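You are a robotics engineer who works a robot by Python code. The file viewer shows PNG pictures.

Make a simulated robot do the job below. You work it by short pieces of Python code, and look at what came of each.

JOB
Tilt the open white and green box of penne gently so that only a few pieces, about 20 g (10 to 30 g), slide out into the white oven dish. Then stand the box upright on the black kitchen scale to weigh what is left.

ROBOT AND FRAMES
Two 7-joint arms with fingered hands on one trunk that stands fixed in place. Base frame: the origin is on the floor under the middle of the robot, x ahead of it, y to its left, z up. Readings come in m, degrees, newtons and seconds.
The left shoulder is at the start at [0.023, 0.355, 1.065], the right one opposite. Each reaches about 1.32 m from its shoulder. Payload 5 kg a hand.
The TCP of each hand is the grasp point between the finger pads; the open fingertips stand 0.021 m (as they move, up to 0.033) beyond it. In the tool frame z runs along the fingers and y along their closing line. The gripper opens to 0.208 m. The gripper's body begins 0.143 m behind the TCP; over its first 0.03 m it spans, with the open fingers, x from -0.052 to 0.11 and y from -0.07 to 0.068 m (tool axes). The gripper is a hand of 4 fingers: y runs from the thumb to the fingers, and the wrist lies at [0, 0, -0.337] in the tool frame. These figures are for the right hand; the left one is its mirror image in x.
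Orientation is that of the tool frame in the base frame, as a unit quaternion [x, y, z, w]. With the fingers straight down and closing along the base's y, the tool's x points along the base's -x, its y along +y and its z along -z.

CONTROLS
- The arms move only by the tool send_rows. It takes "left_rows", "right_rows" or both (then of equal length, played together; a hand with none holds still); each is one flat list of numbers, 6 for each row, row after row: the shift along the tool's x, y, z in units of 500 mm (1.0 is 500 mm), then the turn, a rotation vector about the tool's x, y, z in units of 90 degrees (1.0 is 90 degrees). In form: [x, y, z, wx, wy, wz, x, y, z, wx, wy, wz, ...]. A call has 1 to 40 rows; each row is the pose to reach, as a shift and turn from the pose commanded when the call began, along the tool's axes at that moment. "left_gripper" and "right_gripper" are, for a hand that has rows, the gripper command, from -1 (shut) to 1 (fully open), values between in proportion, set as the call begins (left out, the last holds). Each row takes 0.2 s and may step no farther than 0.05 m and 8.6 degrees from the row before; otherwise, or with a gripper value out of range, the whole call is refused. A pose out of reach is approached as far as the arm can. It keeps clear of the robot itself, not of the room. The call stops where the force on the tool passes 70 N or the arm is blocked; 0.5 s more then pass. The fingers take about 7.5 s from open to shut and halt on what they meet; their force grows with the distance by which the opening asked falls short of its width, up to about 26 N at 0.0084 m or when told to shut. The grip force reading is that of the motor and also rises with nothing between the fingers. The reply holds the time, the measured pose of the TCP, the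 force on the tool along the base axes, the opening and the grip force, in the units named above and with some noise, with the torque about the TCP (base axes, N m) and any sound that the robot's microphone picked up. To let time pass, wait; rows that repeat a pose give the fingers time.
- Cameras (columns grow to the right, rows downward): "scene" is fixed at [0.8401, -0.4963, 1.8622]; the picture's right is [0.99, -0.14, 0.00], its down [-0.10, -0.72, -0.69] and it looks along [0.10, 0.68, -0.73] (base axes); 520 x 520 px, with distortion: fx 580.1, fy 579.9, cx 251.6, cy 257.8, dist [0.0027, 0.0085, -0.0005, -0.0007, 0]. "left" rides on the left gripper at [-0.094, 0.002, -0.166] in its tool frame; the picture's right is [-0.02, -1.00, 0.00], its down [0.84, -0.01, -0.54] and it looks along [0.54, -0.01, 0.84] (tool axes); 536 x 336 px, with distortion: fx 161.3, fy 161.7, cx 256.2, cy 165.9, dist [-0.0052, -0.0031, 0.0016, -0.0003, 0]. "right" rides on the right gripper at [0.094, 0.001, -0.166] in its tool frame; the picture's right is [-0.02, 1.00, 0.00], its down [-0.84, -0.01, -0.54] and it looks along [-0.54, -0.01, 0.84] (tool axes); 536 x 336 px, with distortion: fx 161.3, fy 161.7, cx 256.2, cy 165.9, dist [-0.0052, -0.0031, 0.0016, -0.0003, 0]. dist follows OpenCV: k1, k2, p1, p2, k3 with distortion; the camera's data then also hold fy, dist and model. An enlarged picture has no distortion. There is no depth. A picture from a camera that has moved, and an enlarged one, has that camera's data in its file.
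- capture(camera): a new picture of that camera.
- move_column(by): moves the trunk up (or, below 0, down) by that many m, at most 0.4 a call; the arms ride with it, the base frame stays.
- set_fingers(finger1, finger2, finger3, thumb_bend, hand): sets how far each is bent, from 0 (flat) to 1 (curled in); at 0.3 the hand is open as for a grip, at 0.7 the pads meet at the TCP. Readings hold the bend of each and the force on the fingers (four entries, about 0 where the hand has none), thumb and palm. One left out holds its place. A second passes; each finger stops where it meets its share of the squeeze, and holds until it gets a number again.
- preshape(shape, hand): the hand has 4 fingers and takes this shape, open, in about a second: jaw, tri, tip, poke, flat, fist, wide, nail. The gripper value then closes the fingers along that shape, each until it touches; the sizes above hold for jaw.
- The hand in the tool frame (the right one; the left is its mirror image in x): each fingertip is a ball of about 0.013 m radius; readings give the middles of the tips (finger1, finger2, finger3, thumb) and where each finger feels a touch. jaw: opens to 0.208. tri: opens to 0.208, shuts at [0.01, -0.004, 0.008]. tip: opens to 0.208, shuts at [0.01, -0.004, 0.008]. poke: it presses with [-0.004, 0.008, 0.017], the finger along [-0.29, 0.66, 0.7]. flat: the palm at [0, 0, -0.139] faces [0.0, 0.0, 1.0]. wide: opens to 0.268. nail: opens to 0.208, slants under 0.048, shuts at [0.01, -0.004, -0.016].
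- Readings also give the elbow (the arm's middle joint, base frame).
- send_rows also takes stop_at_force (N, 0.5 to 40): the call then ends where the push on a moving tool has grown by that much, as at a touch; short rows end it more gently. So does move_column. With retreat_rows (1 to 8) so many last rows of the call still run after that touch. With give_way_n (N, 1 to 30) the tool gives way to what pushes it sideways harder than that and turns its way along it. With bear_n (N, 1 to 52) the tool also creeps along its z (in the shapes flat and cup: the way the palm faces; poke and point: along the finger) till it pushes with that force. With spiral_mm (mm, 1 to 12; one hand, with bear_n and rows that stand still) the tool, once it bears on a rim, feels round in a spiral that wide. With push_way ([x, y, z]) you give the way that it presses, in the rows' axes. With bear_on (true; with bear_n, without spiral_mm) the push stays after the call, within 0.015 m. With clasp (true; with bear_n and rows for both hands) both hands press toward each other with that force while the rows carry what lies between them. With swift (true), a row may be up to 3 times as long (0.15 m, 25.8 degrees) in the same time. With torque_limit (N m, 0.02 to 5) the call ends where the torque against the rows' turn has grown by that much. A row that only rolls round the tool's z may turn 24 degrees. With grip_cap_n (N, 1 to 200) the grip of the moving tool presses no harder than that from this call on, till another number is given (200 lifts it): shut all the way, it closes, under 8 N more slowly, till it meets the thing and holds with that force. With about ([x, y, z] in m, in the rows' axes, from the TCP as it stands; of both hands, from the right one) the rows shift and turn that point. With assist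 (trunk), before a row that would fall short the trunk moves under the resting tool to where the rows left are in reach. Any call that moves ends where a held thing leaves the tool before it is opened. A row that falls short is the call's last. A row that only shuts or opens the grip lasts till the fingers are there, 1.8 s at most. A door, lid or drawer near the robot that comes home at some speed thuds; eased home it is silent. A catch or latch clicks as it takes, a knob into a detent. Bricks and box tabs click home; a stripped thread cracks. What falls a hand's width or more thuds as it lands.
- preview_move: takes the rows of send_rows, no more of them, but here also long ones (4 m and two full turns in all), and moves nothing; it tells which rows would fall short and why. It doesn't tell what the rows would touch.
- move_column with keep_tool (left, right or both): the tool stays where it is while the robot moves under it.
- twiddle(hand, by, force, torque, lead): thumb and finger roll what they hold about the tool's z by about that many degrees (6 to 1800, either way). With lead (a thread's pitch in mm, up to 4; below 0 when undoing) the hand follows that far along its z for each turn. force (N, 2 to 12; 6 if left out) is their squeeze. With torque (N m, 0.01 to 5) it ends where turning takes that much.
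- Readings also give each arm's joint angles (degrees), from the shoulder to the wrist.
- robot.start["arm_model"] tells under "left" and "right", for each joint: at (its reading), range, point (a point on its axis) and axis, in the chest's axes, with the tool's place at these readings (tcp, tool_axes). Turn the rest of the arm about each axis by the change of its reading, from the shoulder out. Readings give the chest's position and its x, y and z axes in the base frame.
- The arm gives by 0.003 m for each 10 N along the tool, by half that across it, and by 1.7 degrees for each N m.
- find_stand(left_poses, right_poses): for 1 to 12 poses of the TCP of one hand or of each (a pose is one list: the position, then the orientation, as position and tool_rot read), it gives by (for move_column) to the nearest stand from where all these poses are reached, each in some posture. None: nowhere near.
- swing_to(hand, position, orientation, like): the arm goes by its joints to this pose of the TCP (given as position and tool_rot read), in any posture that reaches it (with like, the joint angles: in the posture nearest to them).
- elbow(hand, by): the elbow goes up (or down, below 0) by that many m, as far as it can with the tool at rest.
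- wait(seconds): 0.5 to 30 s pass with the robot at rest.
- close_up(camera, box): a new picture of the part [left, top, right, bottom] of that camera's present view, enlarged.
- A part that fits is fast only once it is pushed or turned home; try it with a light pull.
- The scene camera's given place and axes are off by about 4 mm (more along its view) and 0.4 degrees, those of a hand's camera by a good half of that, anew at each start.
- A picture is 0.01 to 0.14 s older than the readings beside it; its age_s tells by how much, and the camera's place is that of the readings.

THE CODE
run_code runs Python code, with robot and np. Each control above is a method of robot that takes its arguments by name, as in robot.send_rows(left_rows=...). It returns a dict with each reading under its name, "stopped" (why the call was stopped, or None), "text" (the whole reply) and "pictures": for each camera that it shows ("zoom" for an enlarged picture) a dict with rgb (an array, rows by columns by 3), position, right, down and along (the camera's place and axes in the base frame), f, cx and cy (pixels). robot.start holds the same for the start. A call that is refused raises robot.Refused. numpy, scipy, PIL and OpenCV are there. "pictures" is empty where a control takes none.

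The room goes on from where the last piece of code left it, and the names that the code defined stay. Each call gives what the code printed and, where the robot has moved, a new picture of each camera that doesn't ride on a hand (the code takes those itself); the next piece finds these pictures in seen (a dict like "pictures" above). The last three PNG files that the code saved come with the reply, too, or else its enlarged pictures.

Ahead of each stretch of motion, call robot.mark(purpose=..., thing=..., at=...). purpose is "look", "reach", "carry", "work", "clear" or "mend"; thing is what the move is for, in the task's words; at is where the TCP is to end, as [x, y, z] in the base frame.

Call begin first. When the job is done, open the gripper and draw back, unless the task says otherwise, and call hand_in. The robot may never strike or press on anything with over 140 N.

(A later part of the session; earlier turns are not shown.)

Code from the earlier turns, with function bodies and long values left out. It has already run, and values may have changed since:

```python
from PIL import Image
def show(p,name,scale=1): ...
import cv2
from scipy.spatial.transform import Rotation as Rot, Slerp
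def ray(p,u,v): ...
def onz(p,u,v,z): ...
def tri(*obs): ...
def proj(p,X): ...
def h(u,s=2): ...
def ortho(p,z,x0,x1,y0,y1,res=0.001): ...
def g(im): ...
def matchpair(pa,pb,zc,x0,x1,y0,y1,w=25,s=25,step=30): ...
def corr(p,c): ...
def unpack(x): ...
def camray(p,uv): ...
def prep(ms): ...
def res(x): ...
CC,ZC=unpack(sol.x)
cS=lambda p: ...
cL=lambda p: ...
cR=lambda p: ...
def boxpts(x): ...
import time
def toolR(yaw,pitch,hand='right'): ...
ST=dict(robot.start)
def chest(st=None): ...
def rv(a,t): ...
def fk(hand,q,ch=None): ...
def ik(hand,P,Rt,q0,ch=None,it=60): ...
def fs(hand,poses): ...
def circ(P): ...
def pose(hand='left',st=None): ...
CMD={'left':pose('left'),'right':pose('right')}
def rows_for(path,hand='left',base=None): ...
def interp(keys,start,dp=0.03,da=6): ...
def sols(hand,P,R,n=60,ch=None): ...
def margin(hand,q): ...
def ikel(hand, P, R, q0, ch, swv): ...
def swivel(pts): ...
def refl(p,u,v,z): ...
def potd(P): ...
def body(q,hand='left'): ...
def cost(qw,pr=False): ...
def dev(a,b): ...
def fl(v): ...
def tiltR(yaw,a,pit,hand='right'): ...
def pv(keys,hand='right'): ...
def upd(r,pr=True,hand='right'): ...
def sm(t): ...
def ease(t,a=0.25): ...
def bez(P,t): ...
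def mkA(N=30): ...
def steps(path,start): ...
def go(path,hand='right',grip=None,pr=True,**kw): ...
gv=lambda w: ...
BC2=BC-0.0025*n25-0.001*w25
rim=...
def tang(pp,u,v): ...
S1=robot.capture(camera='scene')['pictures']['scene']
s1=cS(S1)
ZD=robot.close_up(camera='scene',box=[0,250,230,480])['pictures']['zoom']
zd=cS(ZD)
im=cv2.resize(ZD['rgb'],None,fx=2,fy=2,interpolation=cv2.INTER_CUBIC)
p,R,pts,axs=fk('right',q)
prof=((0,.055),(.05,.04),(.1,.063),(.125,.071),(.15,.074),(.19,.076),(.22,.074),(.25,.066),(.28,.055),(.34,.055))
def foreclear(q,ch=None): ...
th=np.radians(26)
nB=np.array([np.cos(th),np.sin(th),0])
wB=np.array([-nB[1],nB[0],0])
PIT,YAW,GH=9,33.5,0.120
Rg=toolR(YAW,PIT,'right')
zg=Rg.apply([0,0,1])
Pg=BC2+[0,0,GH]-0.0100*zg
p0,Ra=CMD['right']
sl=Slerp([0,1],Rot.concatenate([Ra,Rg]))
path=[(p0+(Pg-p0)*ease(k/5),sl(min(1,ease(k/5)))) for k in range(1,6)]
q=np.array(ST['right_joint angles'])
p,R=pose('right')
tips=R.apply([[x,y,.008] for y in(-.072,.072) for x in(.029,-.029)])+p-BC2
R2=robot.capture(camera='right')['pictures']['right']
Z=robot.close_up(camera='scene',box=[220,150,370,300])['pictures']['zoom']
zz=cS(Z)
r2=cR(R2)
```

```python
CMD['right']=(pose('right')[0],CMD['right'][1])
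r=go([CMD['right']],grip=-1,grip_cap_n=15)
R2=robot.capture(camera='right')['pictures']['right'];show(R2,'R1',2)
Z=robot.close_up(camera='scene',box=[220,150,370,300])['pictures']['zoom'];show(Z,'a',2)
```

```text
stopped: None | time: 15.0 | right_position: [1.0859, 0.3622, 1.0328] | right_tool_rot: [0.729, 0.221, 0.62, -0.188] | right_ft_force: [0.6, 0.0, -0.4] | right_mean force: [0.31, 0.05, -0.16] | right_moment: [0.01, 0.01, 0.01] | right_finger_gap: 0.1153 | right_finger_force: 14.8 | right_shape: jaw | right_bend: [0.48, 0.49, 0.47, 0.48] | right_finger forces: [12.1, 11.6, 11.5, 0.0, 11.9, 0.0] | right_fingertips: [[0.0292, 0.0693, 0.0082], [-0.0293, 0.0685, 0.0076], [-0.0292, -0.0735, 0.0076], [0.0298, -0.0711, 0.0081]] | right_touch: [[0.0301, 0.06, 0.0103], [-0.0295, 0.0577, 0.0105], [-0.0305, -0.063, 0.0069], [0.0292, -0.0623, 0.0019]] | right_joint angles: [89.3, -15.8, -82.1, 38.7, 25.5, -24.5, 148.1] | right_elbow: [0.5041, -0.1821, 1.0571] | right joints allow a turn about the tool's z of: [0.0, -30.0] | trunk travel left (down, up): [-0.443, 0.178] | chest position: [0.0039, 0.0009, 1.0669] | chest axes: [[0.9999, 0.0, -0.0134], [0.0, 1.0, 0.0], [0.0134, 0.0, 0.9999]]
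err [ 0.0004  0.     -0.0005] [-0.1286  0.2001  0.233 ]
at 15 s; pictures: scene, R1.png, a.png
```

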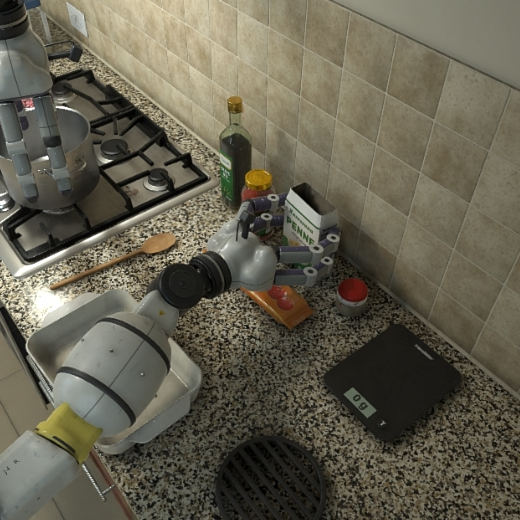

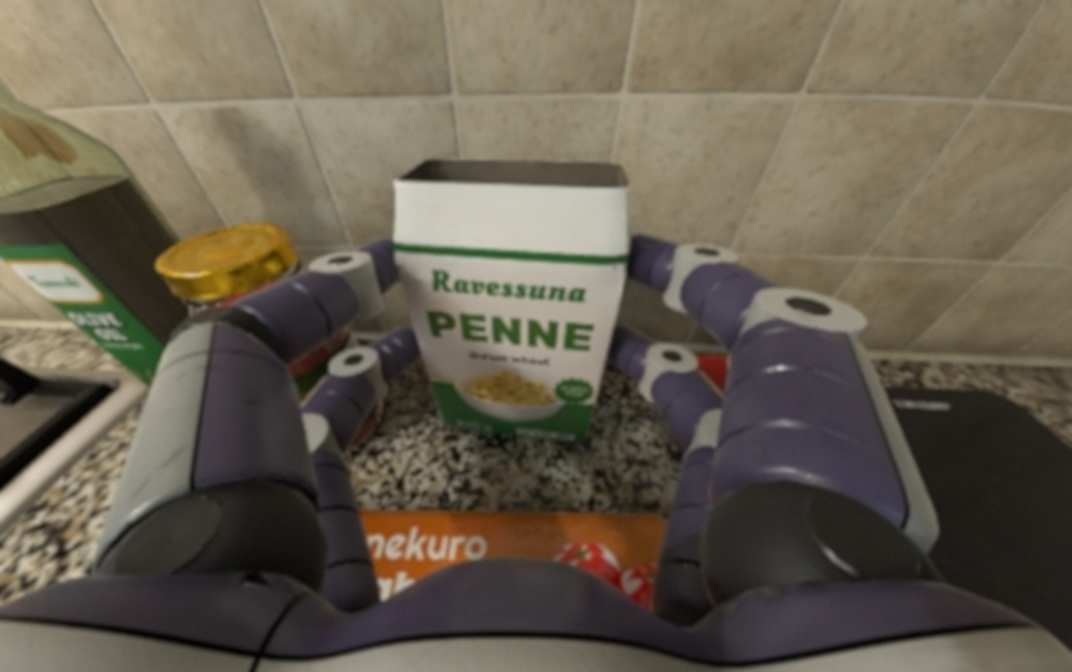

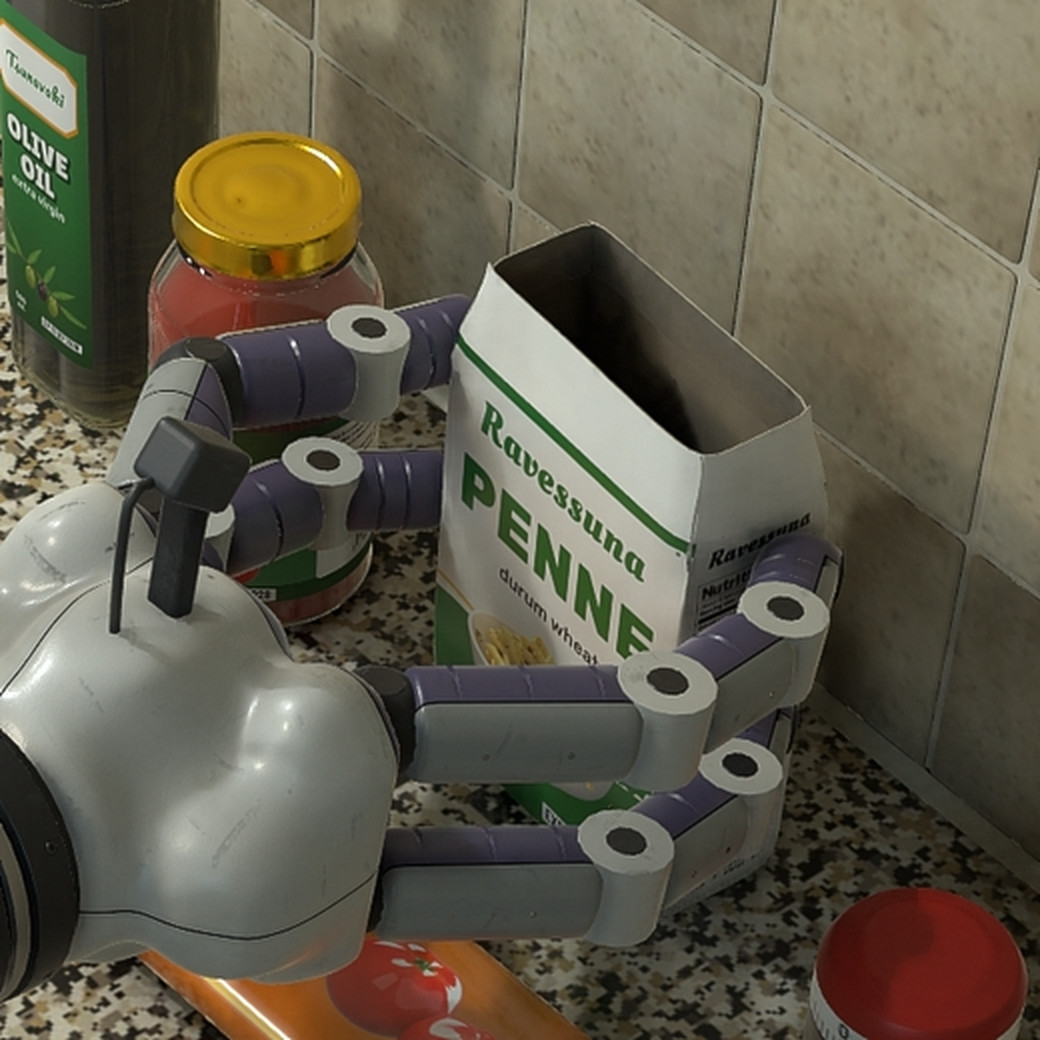

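```python
p,R=pose('right');CMD['right']=(p,R)
RB0=Rot.from_matrix(np.stack([nB,wB,[0,0,1]],1))*Rot.from_euler('x',0.4,degrees=True)
T_R=R.inv()*RB0;T_p=R.inv().apply(BC2-p)   # box frame in tool frame
print(T_p,T_R.as_matrix())
LIP=np.array([0,0.051,0.195])
def boxR(yaw,a): return Rot.from_euler('z',yaw,degrees=True)*Rot.from_euler('x',-a,degrees=True)
def tool_from_box(pt_box,pt_world,Rb):
    Rt=Rb*T_R.inv();return np.array(pt_world)-Rt.apply(T_p+T_R.apply(pt_box)),Rt
def box_now():
    p,R=pose('right');return p+R.apply(T_p),R*T_R
HP=np.array([[x,y*s,z] for x in(-.045,.045) for s in(-1,1) for y,z in((.087,.008),(.095,-.03),(.103,-.083),(.075,-.14))]+[[.115,s*.02,-.166] for s in(-1,1)])
BP=np.array([[a*.026,b*.059,c] for a in(-1,1) for b in(-1,1) for c in(0,.16)]+[[0,.053,.197]])
def lowest(ps):
    p,R=ps;return (R.apply(HP)+p)[:,2].min(),(R.apply(T_p+T_R.apply(BP))+p)[:,2].min()
LXY=np.array([0.688,0.112])
def pourpose(yaw,a,clear=0.012):
    ps=tool_from_box(LIP,[*LXY,1.0],boxR(yaw,a));dz=0.974+clear-min(lowest(ps));return ps[0]+[0,0,dz],ps[1]
Plift=p+[-.022,-.018,.085]
for yw in (2,8,15,25,32):
    print(yw,pv([(Plift,R)]+[pourpose(yw,a) for a in(45,70,90,110,125,140)]))
for a in(45,70,90,100,110,120,130,140):
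    ps=pourpose(8,a);print(a,ps[0],'lip',ps[0]+ps[1].apply(T_p+T_R.apply(LIP)),'wrist',ps[0]+ps[1].apply([0,0,-.337]))
path=[(bez([p,p+[-.004,-.003,.045],Plift],ease(k/6)),R) for k in range(1,7)]
print(pv(path))
robot.mark(purpose='carry',thing='box of penne',at=fl(pourpose(8,45)[0]))
r=go(path)
r=upd(robot.wait(seconds=3),False);print(r['right_mean force'],r['right_moment'])
R3=robot.capture(camera='right')['pictures']['right'];show(R3,'R1',2)
```

```text
[-0.115  -0.0005  0.0322] [[ 0.1591  0.0284  0.9869]
 [ 0.1346 -0.9909  0.0069]
 [ 0.9781  0.1317 -0.1615]]
2 right hand would fall short: row 7 (row 7: the arm would meet the robot's body; short by 0.012 m and 8.0 degrees; another posture of the arm reaches the last pose; with assist the robot looks for a place from which the rows are in reach)
8 every row is in reach
15 every row is in reach
25 every row is in reach
32 every row is in reach
45 [0.6877 0.02   1.1127] lip [0.688  0.112  1.1295] wrist [ 0.3603 -0.0189  1.1826]
70 [0.6875 0.0214 1.0834] lip [0.688  0.112  1.0602] wrist [0.3561 0.0111 1.1438]
90 [0.6856 0.0346 1.0784] lip [0.688  0.112  1.0259] wrist [0.3517 0.0426 1.1228]
100 [0.6842 0.0448 1.0869] lip [0.688 0.112 1.022] wrist [0.3493 0.0596 1.1212]
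110 [0.6825 0.0569 1.0924] lip [0.688  0.112  1.0169] wrist [0.3469 0.0767 1.1155]
120 [0.6806 0.0707 1.0946] lip [0.688 0.112 1.011] wrist [0.3445 0.0935 1.1058]
130 [0.6785 0.0857 1.0935] lip [0.688  0.112  1.0042] wrist [0.3423 0.1094 1.0925]
140 [0.6763 0.1014 1.0942] lip [0.688  0.112  1.0019] wrist [0.3403 0.1239 1.081 ]
every row is in reach
stopped: None | time: 16.7 | right_position: [1.0632, 0.3437, 1.1197] | right_tool_rot: [0.729, 0.22, 0.62, -0.187] | right_ft_force: [0.1, 0.0, -1.0] | right_moment: [-0.04, 0.12, 0.02] | right_finger_gap: 0.1151 | right_finger_force: 15.3 | right_shape: jaw | right_bend: [0.48, 0.49, 0.47, 0.48] | right_finger forces: [11.9, 11.6, 11.7, 0.0, 12.2, 0.0] | right_fingertips: [[0.0292, 0.0693, 0.0082], [-0.0293, 0.0685, 0.0076], [-0.0292, -0.0735, 0.0076], [0.0298, -0.0711, 0.0081]] | right_touch: [[0.03, 0.0603, 0.0101], [-0.0289, 0.0585, 0.01], [-0.0304, -0.0627, 0.0067], [0.029, -0.062, 0.0019]] | right_joint angles: [95.2, -11.2, -82.1, 47.6, 32.4, -30.8, 146.3] | right_elbow: [0.5155, -0.2201, 1.1084] | right joints allow a turn about the tool's z of: [40.0, -90.0] | trunk travel left (down, up): [-0.443, 0.178] | chest position: [0.0044, -0.0006, 1.0654] | chest axes: [[0.9999, 0.0, -0.0136], [0.0, 1.0, 0.0001], [0.0136, -0.0001, 0.9999]]
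err [-0.0007 -0.0005  0.0019] [-0.0125 -0.0038 -0.1546]
[0.01, 0.12, -2.14] [-0.04, 0.02, -0.01]
at 20 s; pictures: scene, R1.png
```

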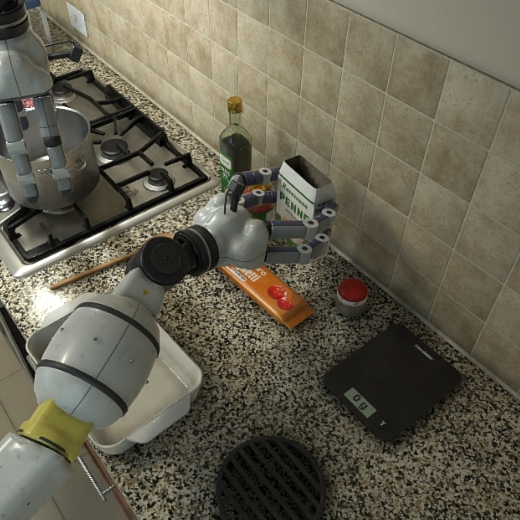

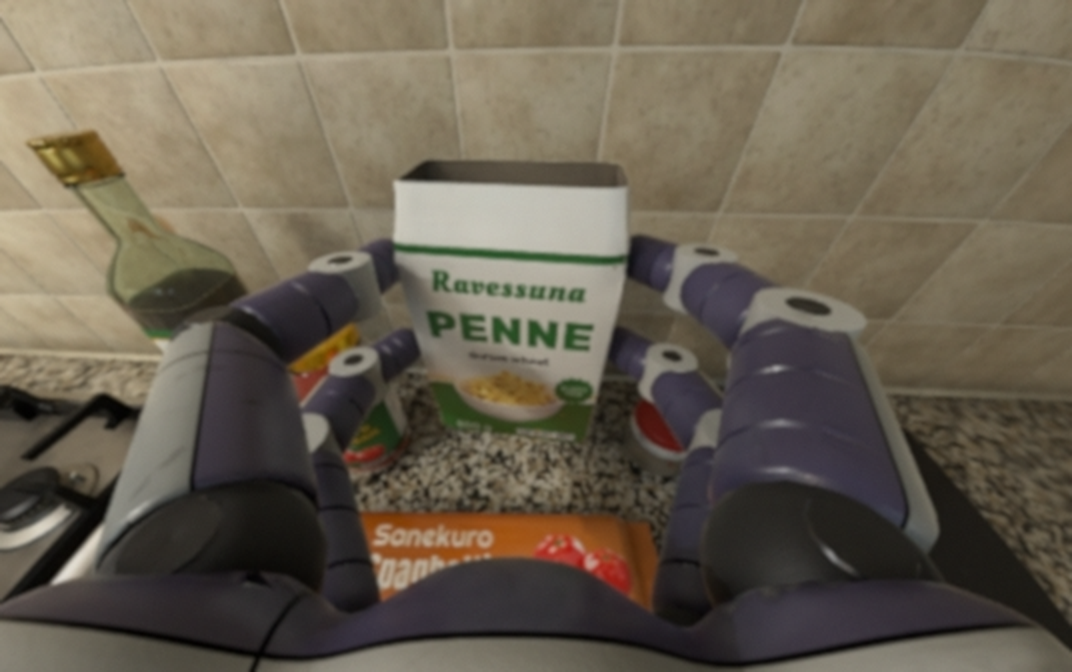

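```python
YB=6
p0,Ra=CMD['right']=(pose('right')[0],CMD['right'][1])
p1,Rb=pourpose(YB,60,0.015)
N=22
path=[]
for k in range(1,N+1):
    t=ease(k/N);Rt=boxR(26+(YB-26)*t,60*ease(k/N,0.3)**1.6)*T_R.inv()
    path.append((bez([p0,(p0+p1)/2+[0,0,.02],p1+[.04,.03,.035],p1],t),Rt))
print(steps(path,CMD['right']),pv(path),[round(min(lowest(x)),3) for x in path])
```

```text
(np.float64(0.04094613685988653), np.float64(5.406503375623913)) every row is in reach [np.float64(1.0), np.float64(1.001), np.float64(1.001), np.float64(1.002), np.float64(1.002), np.float64(1.002), np.float64(1.001), np.float64(1.0), np.float64(0.998), np.float64(0.997), np.float64(0.995), np.float64(0.993), np.float64(0.992), np.float64(0.99), np.float64(0.99), np.float64(0.989), np.float64(0.989), np.float64(0.989), np.float64(0.989), np.float64(0.989), np.float64(0.989), np.float64(0.989)]
at 20 s; pictures: scene
```

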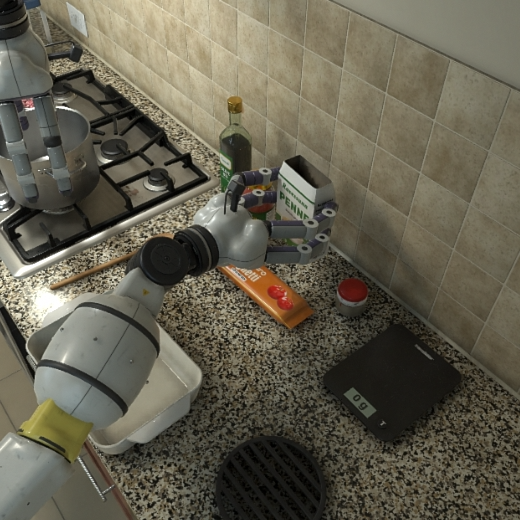

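```python
p1=p1+[0,0,.005]
path=[]
for k in range(1,N+1):
    t=ease(k/N);Rt=boxR(26+(YB-26)*t,60*ease(k/N,0.3)**1.6)*T_R.inv()
    path.append((bez([p0,(p0+p1)/2+[0,0,.04],p1+[.04,.03,.05],p1],t),Rt))
robot.mark(purpose='carry',thing='box of penne',at=fl(p1))
r=go(path)
def zoomat(cam,X,half,base=None):
    base=base or robot.capture(camera=cam)['pictures'][cam]
    c={'scene':cS,'left':cL,'right':cR}[cam];u,v=proj(c(base),X)[0];H,W=base['rgb'].shape[:2]
    hx=half*W/H
    u=np.clip(u,hx,W-hx);v=np.clip(v,half,H-half)
    return c(robot.close_up(camera=cam,box=[int(u-hx),int(v-half),int(u+hx),int(v+half)])['pictures']['zoom'])
def gam(p,name,s=2,g_=0.6):
    q=dict(p);q['rgb']=(255*(p['rgb']/255.)**g_).astype(np.uint8);show(q,name,s)
L1=robot.capture(camera='left')['pictures']['left'];show(L1,'L1',2)
bp,bR=box_now()
Z=zoomat('left',bp+bR.apply([0,0,.195]),45,L1);gam(Z,'a')
R3=robot.capture(camera='right')['pictures']['right'];show(R3,'R1',2)
```

```text
stopped: None | time: 24.3 | right_position: [0.6827, 0.0211, 1.1059] | right_tool_rot: [0.66, 0.402, 0.552, 0.314] | right_ft_force: [0.4, -0.3, -1.8] | right_moment: [0.1, 0.05, 0.01] | right_finger_gap: 0.115 | right_finger_force: 14.7 | right_shape: jaw | right_bend: [0.48, 0.49, 0.47, 0.48] | right_finger forces: [11.8, 11.4, 12.6, 0.0, 12.4, 0.0] | right_fingertips: [[0.0292, 0.0693, 0.0082], [-0.0293, 0.0685, 0.0076], [-0.0292, -0.0735, 0.0076], [0.0289, -0.0724, 0.0081]] | right_touch: [[0.0298, 0.0593, 0.0095], [-0.0296, 0.0581, 0.0099], [-0.0299, -0.0645, 0.0068], [0.0293, -0.0625, 0.0023]] | right_joint angles: [109.8, 12.9, -91.0, 127.2, 31.8, -108.8, 132.0] | right_elbow: [0.5009, -0.4342, 1.2269] | right joints allow a turn about the tool's z of: [50.0, -350.0] | trunk travel left (down, up): [-0.443, 0.178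] | chest position: [0.0038, -0.0002, 1.0651] | chest axes: [[0.9999, 0.0001, -0.0139], [-0.0001, 1.0, 0.0], [0.0139, 0.0, 0.9999]]
err [-0.0019  0.0023  0.0002] [ 0.4619 -0.0434 -0.0535]
at 25 s; pictures: scene, L1.png, a.png, R1.png
```

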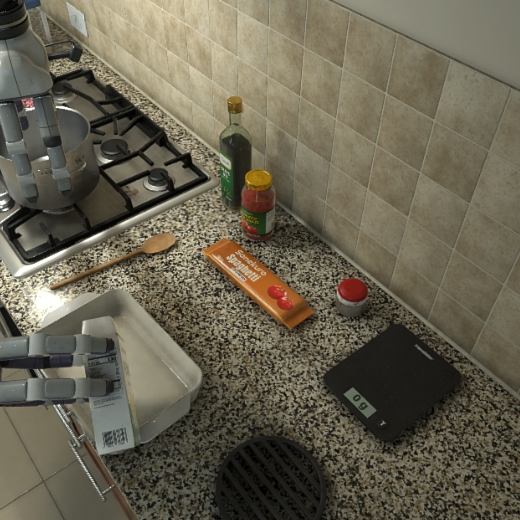

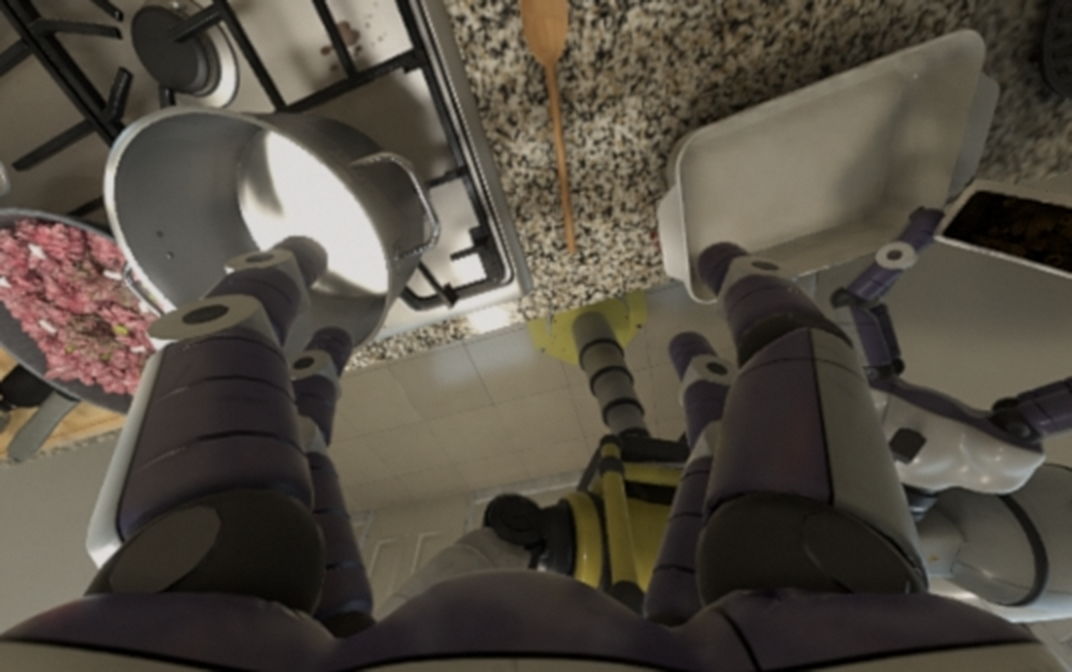

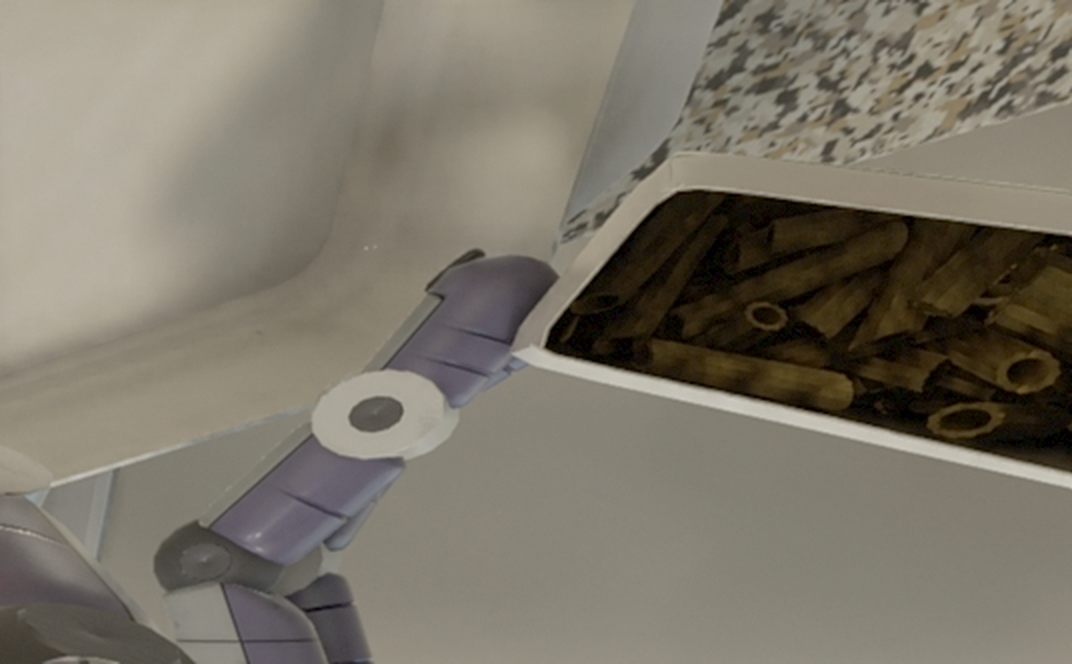

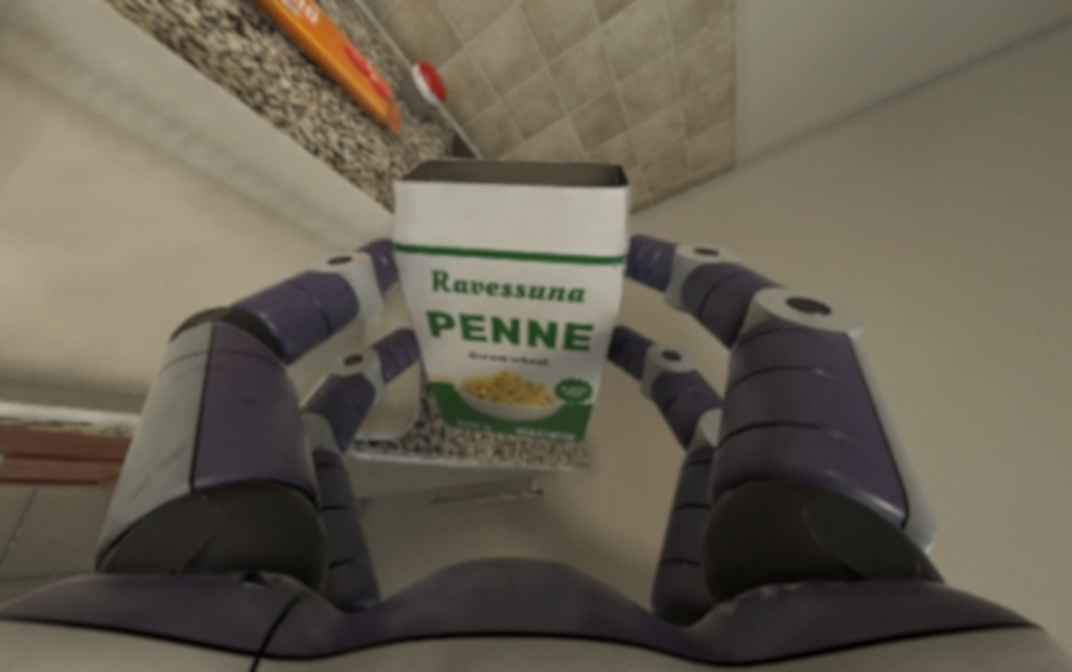

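```python
W0=[]
for i in range(3):
    r=upd(robot.wait(seconds=8),False);W0.append(r['right_mean force']);print(r['right_mean force'],r['left_mean force'])
print(np.mean(W0,0))
def upright(p,X,size,n=700,g_=0.55):
    # re-render a picture as seen by an upright camera aimed at X; size = width in m at X
    o=np.array(p['position']);a=X-o;dist=np.linalg.norm(a);a/=dist;rr=np.cross(a,[0,0,1.]);rr/=np.linalg.norm(rr);dd=np.cross(a,rr)
    f=n*dist/size;K2=np.array([[f,0,n/2],[0,f,n/2],[0,0,1]]);K1=np.array([[p['f'],0,p['cx']],[0,p.get('fy',p['f']),p['cy']],[0,0,1]])
    H=K2@np.stack([rr,dd,a])@np.stack([p['right'],p['down'],p['along']],1)@np.linalg.inv(K1)
    im=cv2.warpPerspective(p['rgb'].astype(np.float32),H,(n,n),flags=cv2.INTER_CUBIC)
    return dict(rgb=(255*(np.clip(im,0,255)/255)**g_).astype(np.uint8),position=o,right=rr,down=dd,along=a,f=f,cx=n/2,cy=n/2)
X=bp+bR.apply([0,0,.195]);U=upright(zoomat('left',X,30,L1),X,0.14,900);show(U,'a')
```

```text
[-0.08, -0.02, -2.17] [-0.08, 0.01, -0.09]
[0.03, 0.18, -2.15] [0.02, -0.03, -0.06]
[0.0, -0.1, -2.06] [-0.01, 0.1, 0.06]
[-0.0167  0.02   -2.1267]
at 49 s; pictures: scene, a.png
```

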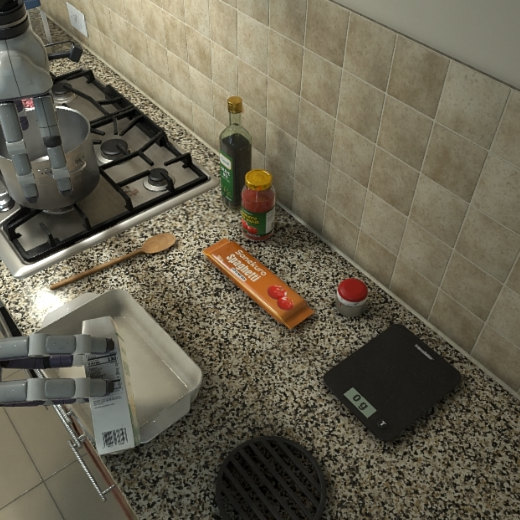

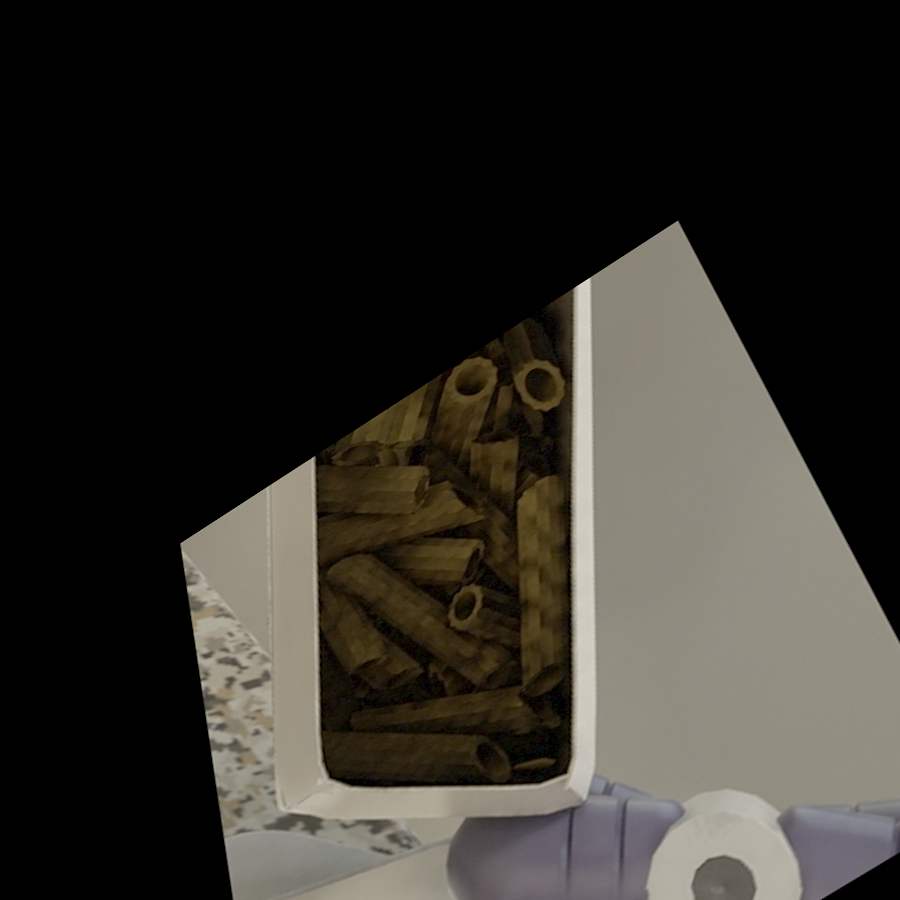

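```python
def weigh(n,sec=0.5):
    A=[];B=[];M=[]
    for i in range(n):
        r=upd(robot.wait(seconds=sec),False);A.append(r['right_mean force']);B.append(r['left_mean force']);M.append(r['right_moment'])
    A=np.array(A);B=np.array(B);print('mean',A.mean(0),'sd',A.std(0,ddof=1),'left',B.mean(0),B.std(0,ddof=1),'moment',np.mean(M,0),np.std(M,0),'t',r['time']);return A,np.array(M)
WA,MA=weigh(12)
```

```text
mean [ 0.03   -0.0517 -2.1133] sd [0.2136 0.2606 0.1633] left [ 0.0283 -0.0833 -0.0758] [0.1608 0.1842 0.2836] moment [0.085  0.0483 0.0017] [0.0138 0.0234 0.0207] t 55.0
at 55 s; pictures: scene
```

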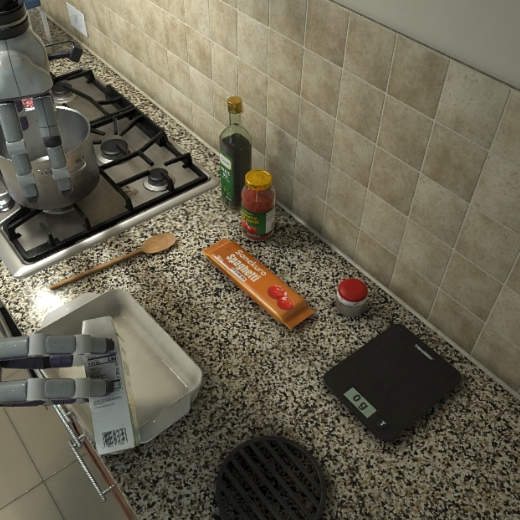

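```python
TILT=60.
CMD['right']=(pose('right')[0],CMD['right'][1])
def lipz(a):
    # smooth lip height that keeps box and fingers above the rim
    return np.interp(a,[60,70,80,90,100,110,120,130,140],[1.095,1.064,1.040,1.027,1.022,1.017,1.011,1.005,1.002])
def pp(a): return tool_from_box(LIP,[*LXY,lipz(a)],boxR(YB,a))
print([round(min(lowest(pp(a))),3) for a in range(60,141,5)])
def tilt_to(a,rate=6,pr=False):
    global TILT
    n=int(max(2,np.ceil(abs(a-TILT)/rate/0.2)))
    r=go([pp(TILT+(a-TILT)*ease(k/n,0.2)) for k in range(1,n+1)],pr=pr);TILT=a;rep(r);return r
def rep(r):
    bp,bR=box_now();up=bR.apply([0,0,1])
    print('t',r['time'],'stopped',r['stopped'],'tilt %.1f'%np.degrees(np.arccos(up[2])),'lip',bp+bR.apply(LIP),'q',r['right_joint angles'],'M',r['right_moment'],r['right_finger forces'],[l for l in r['text'].split('\n') if not l.startswith(('left_','right_','chest','trunk','time','right joints','left joints'))])
def look(size=0.16):
    global Lb
    Lb=robot.capture(camera='left')['pictures']['left'];bp,bR=box_now();X=bp+bR.apply([0,0.01,.195])
    U=upright(zoomat('left',X,42,Lb),X,size,800)
    Xd=np.array([0.68,0.15,0.93]);U2=upright(zoomat('left',Xd,75,Lb),Xd,0.33,800,g_=0.8)
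    Image.fromarray(np.hstack([U['rgb'][:,150:650],U2['rgb']])).save('look.png');return U,U2
robot.mark(purpose='work',thing='box of penne',at=fl(pp(100)[0]))
tilt_to(80,8);look();
```

```text
[np.float64(0.991), np.float64(0.99), np.float64(0.99), np.float64(0.987), np.float64(0.984), np.float64(0.987), np.float64(0.987), np.float64(0.986), np.float64(0.986), np.float64(0.986), np.float64(0.986), np.float64(0.986), np.float64(0.986), np.float64(0.986), np.float64(0.987), np.float64(0.989), np.float64(0.986)]
t 58.0 stopped None tilt 79.6 lip [0.6885 0.1103 1.0386] q [122.9, 6.4, -105.7, 125.5, 40.1, -104.5, 129.4] M [0.09, 0.02, 0.0] [11.8, 11.4, 12.9, 0.0, 12.4, 0.1] []
at 58 s; pictures: scene, look.png
```

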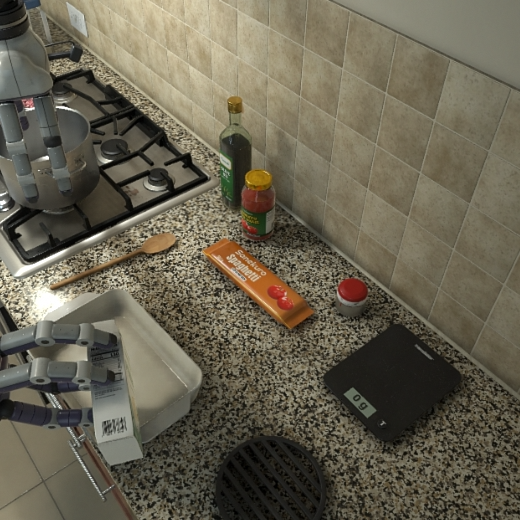

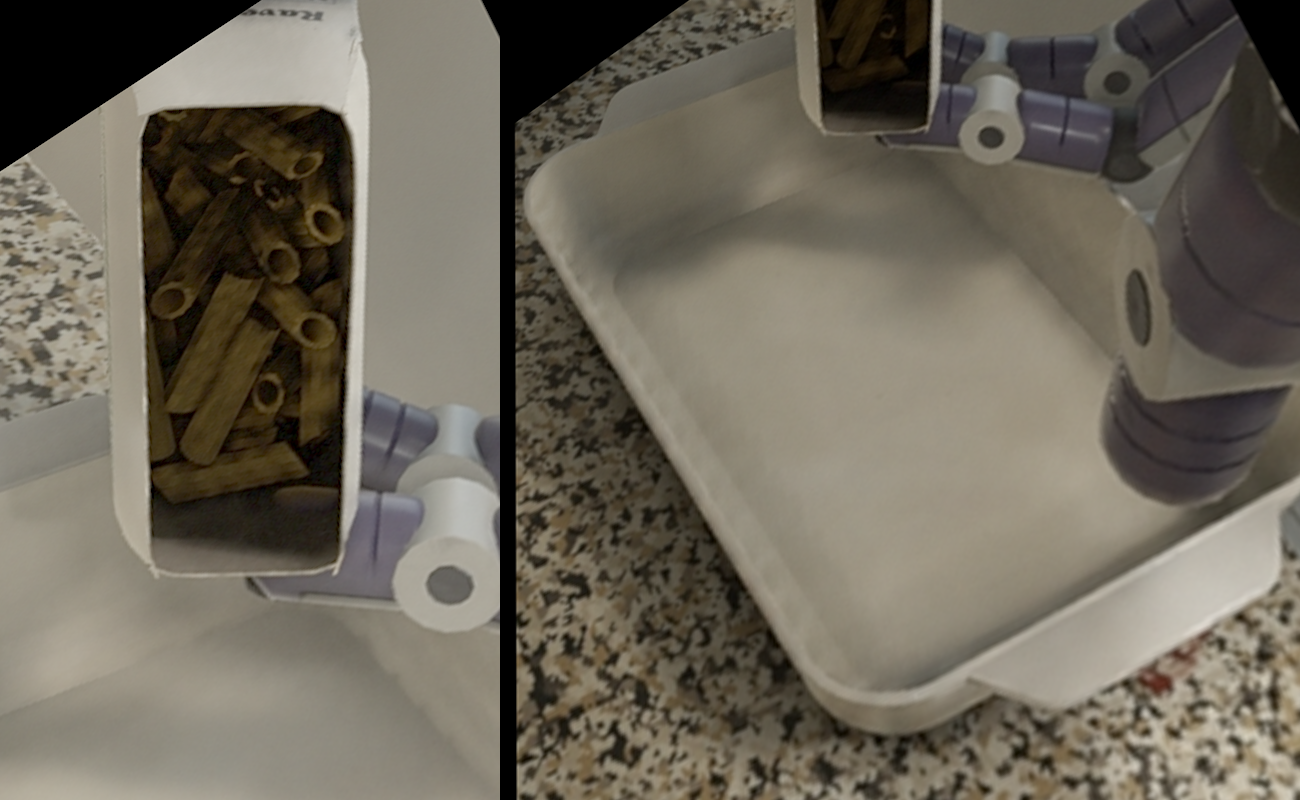

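```python
tilt_to(88,5);U,U2=look()
```

```text
t 60.1 stopped None tilt 87.8 lip [0.6885 0.1121 1.03  ] q [127.9, 2.9, -109.4, 124.2, 43.7, -102.7, 126.4] M [0.09, 0.05, 0.0] [11.8, 11.5, 13.0, 0.1, 12.5, 0.1] []
at 60 s; pictures: scene, look.png
```

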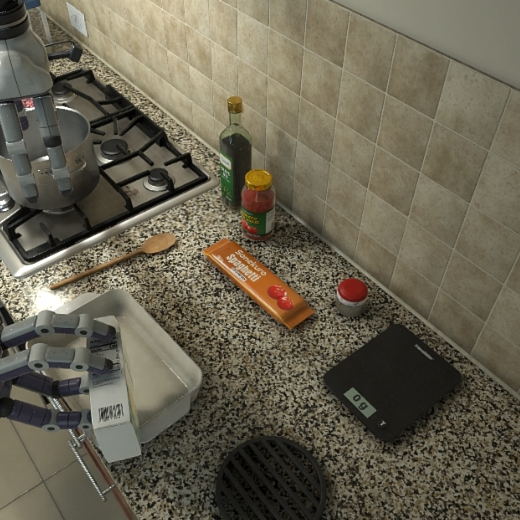

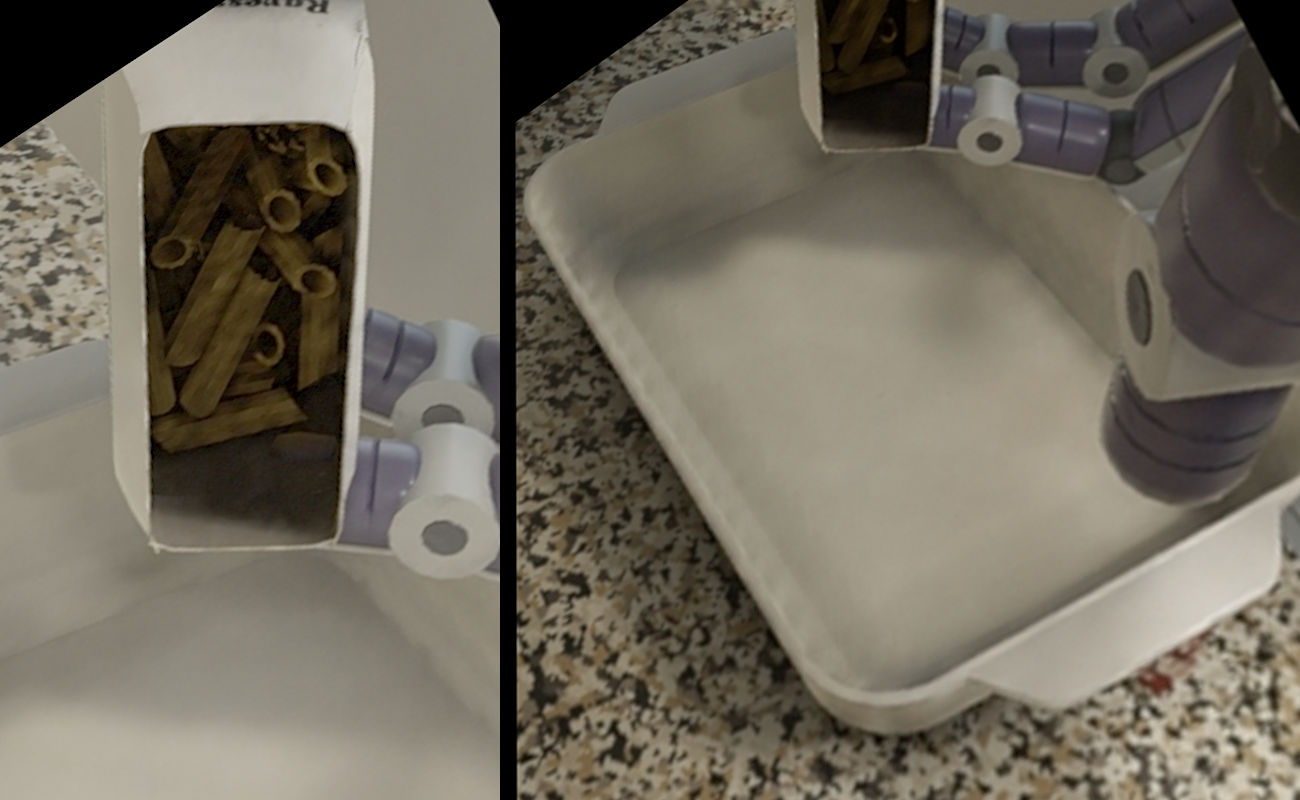

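```python
t=time.time();tilt_to(94,4);print(time.time()-t);U,U2=look()
```

```text
t 61.9 stopped None tilt 93.8 lip [0.6872 0.1111 1.0234] q [129.5, 1.1, -110.6, 123.3, 44.9, -102.6, 122.2] M [0.1, 0.05, -0.02] [13.9, 13.5, 15.0, 0.0, 14.5, 0.0] []
1.6809146404266357
at 62 s; pictures: scene, look.png
```

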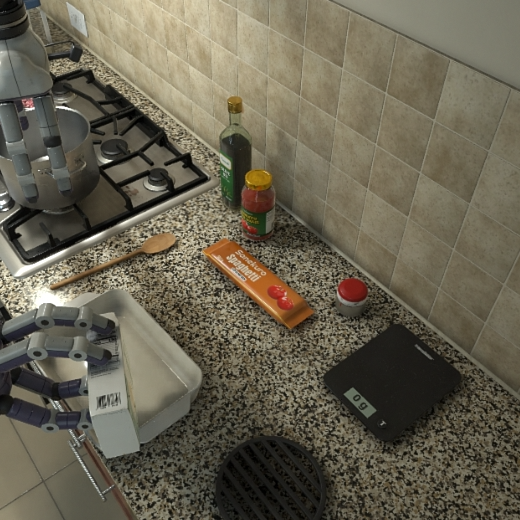

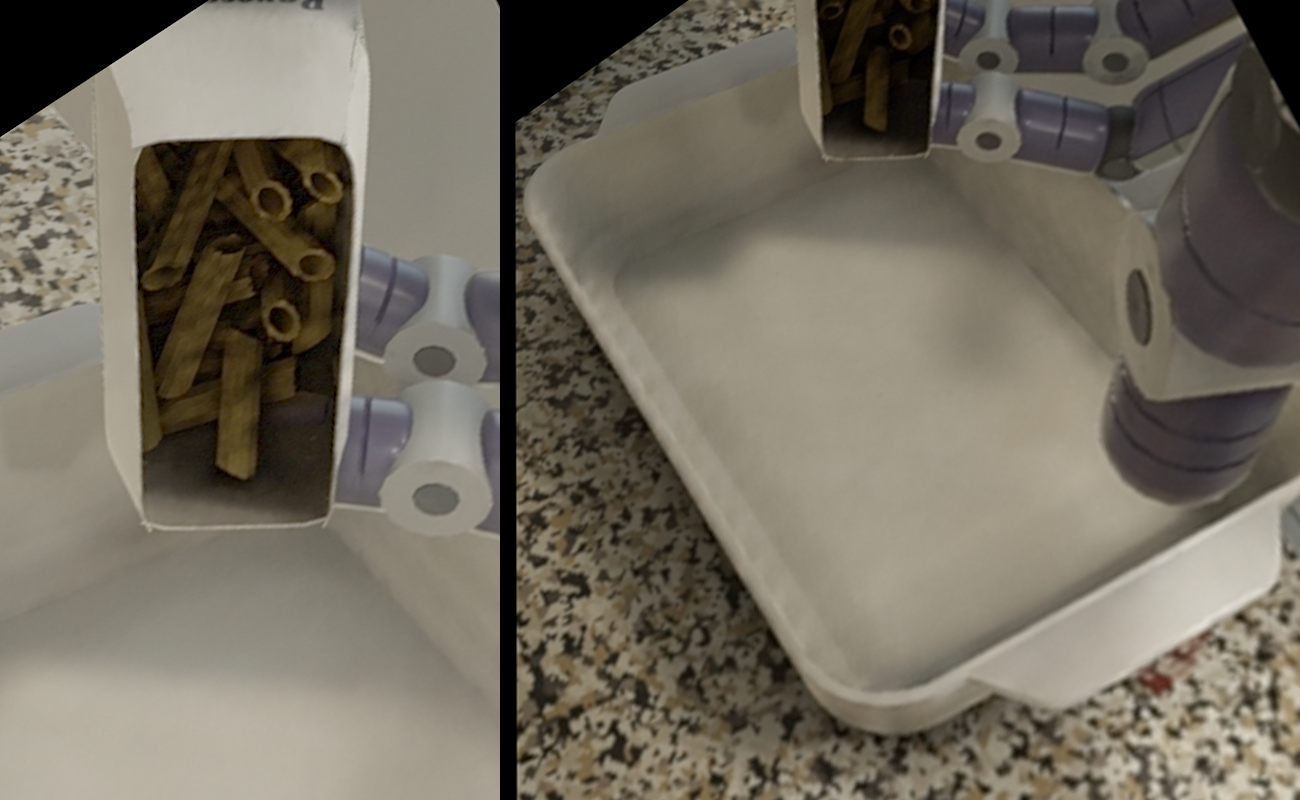

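```python
t=time.time();r=tilt_to(98,3);print(time.time()-t,r['right_finger_force'],r['right_finger_gap'],r['right_touch']);U,U2=look()
R3=robot.capture(camera='right')['pictures']['right'];show(R3,'R1',2)
```

```text
t 64.1 stopped None tilt 97.9 lip [0.689  0.1099 1.0216] q [130.3, -0.3, -111.3, 122.6, 45.4, -103.0, 119.1] M [0.09, 0.06, 0.01] [13.9, 13.5, 14.9, 0.0, 14.5, 0.1] []
1.0717060565948486 14.8 0.1147 [[0.0302, 0.0591, 0.0094], [-0.0295, 0.0584, 0.0094], [-0.0298, -0.0626, 0.0076], [0.0286, -0.0622, 0.0021]]
at 64 s; pictures: scene, look.png, R1.png
```

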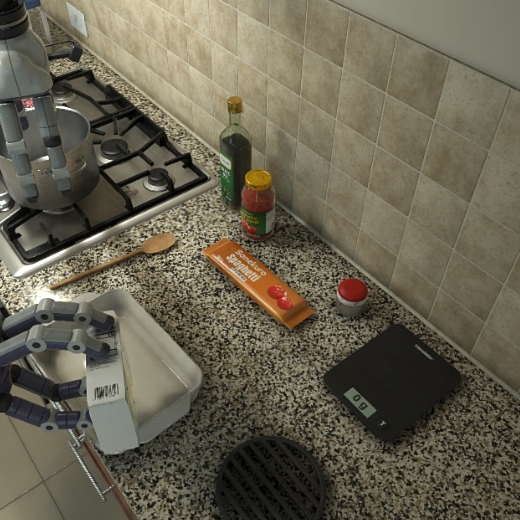

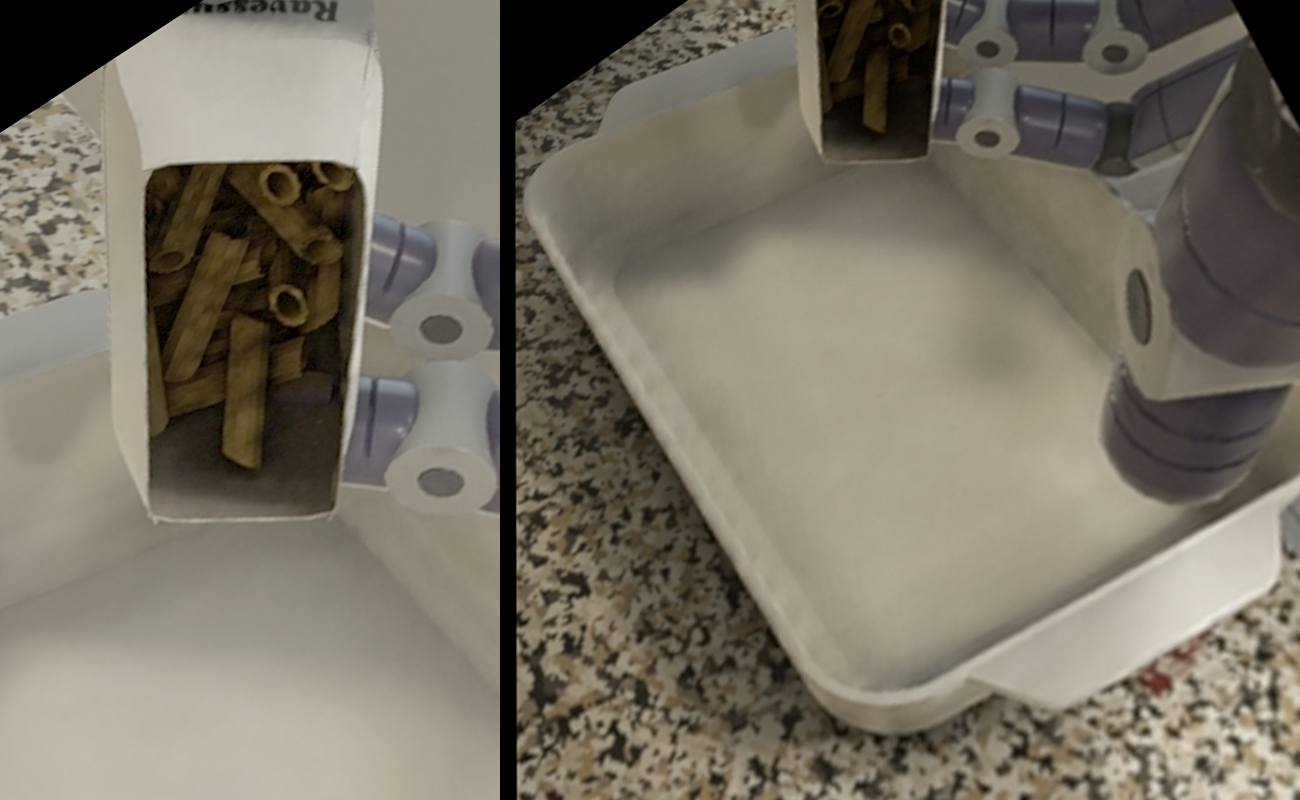

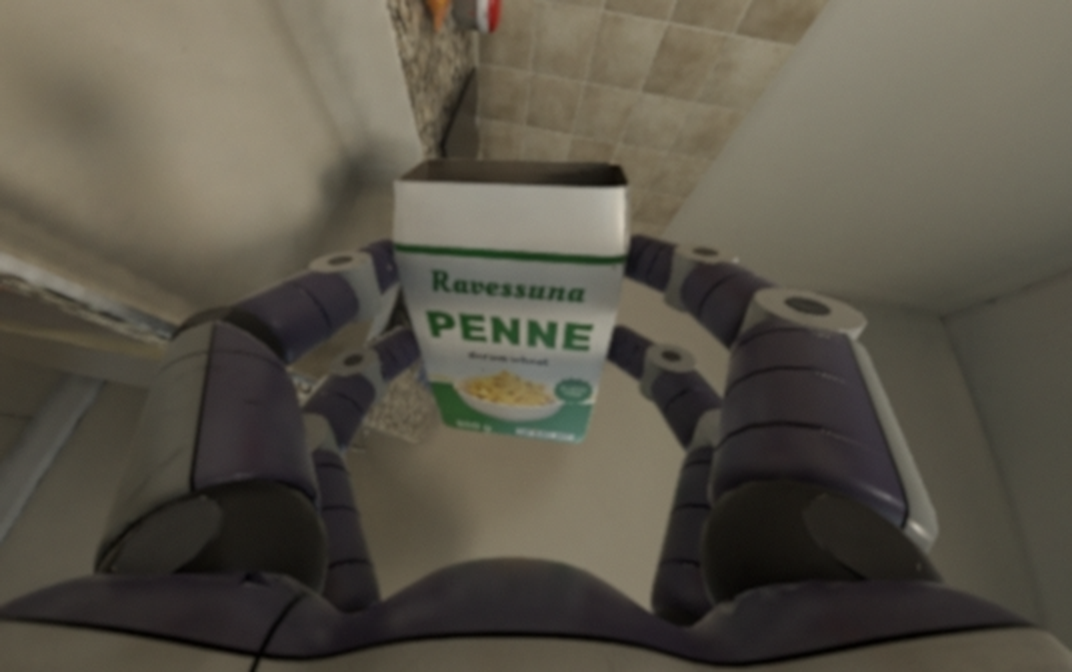

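```python
r=tilt_to(102,3);U,U2=look()
```

```text
t 65.8 stopped None tilt 101.7 lip [0.6896 0.1109 1.0198] q [131.6, -1.5, -112.0, 121.9, 46.3, -102.5, 116.5] M [0.13, 0.05, -0.02] [13.9, 13.6, 15.1, 0.1, 14.5, 0.0] []
at 66 s; pictures: scene, look.png
```

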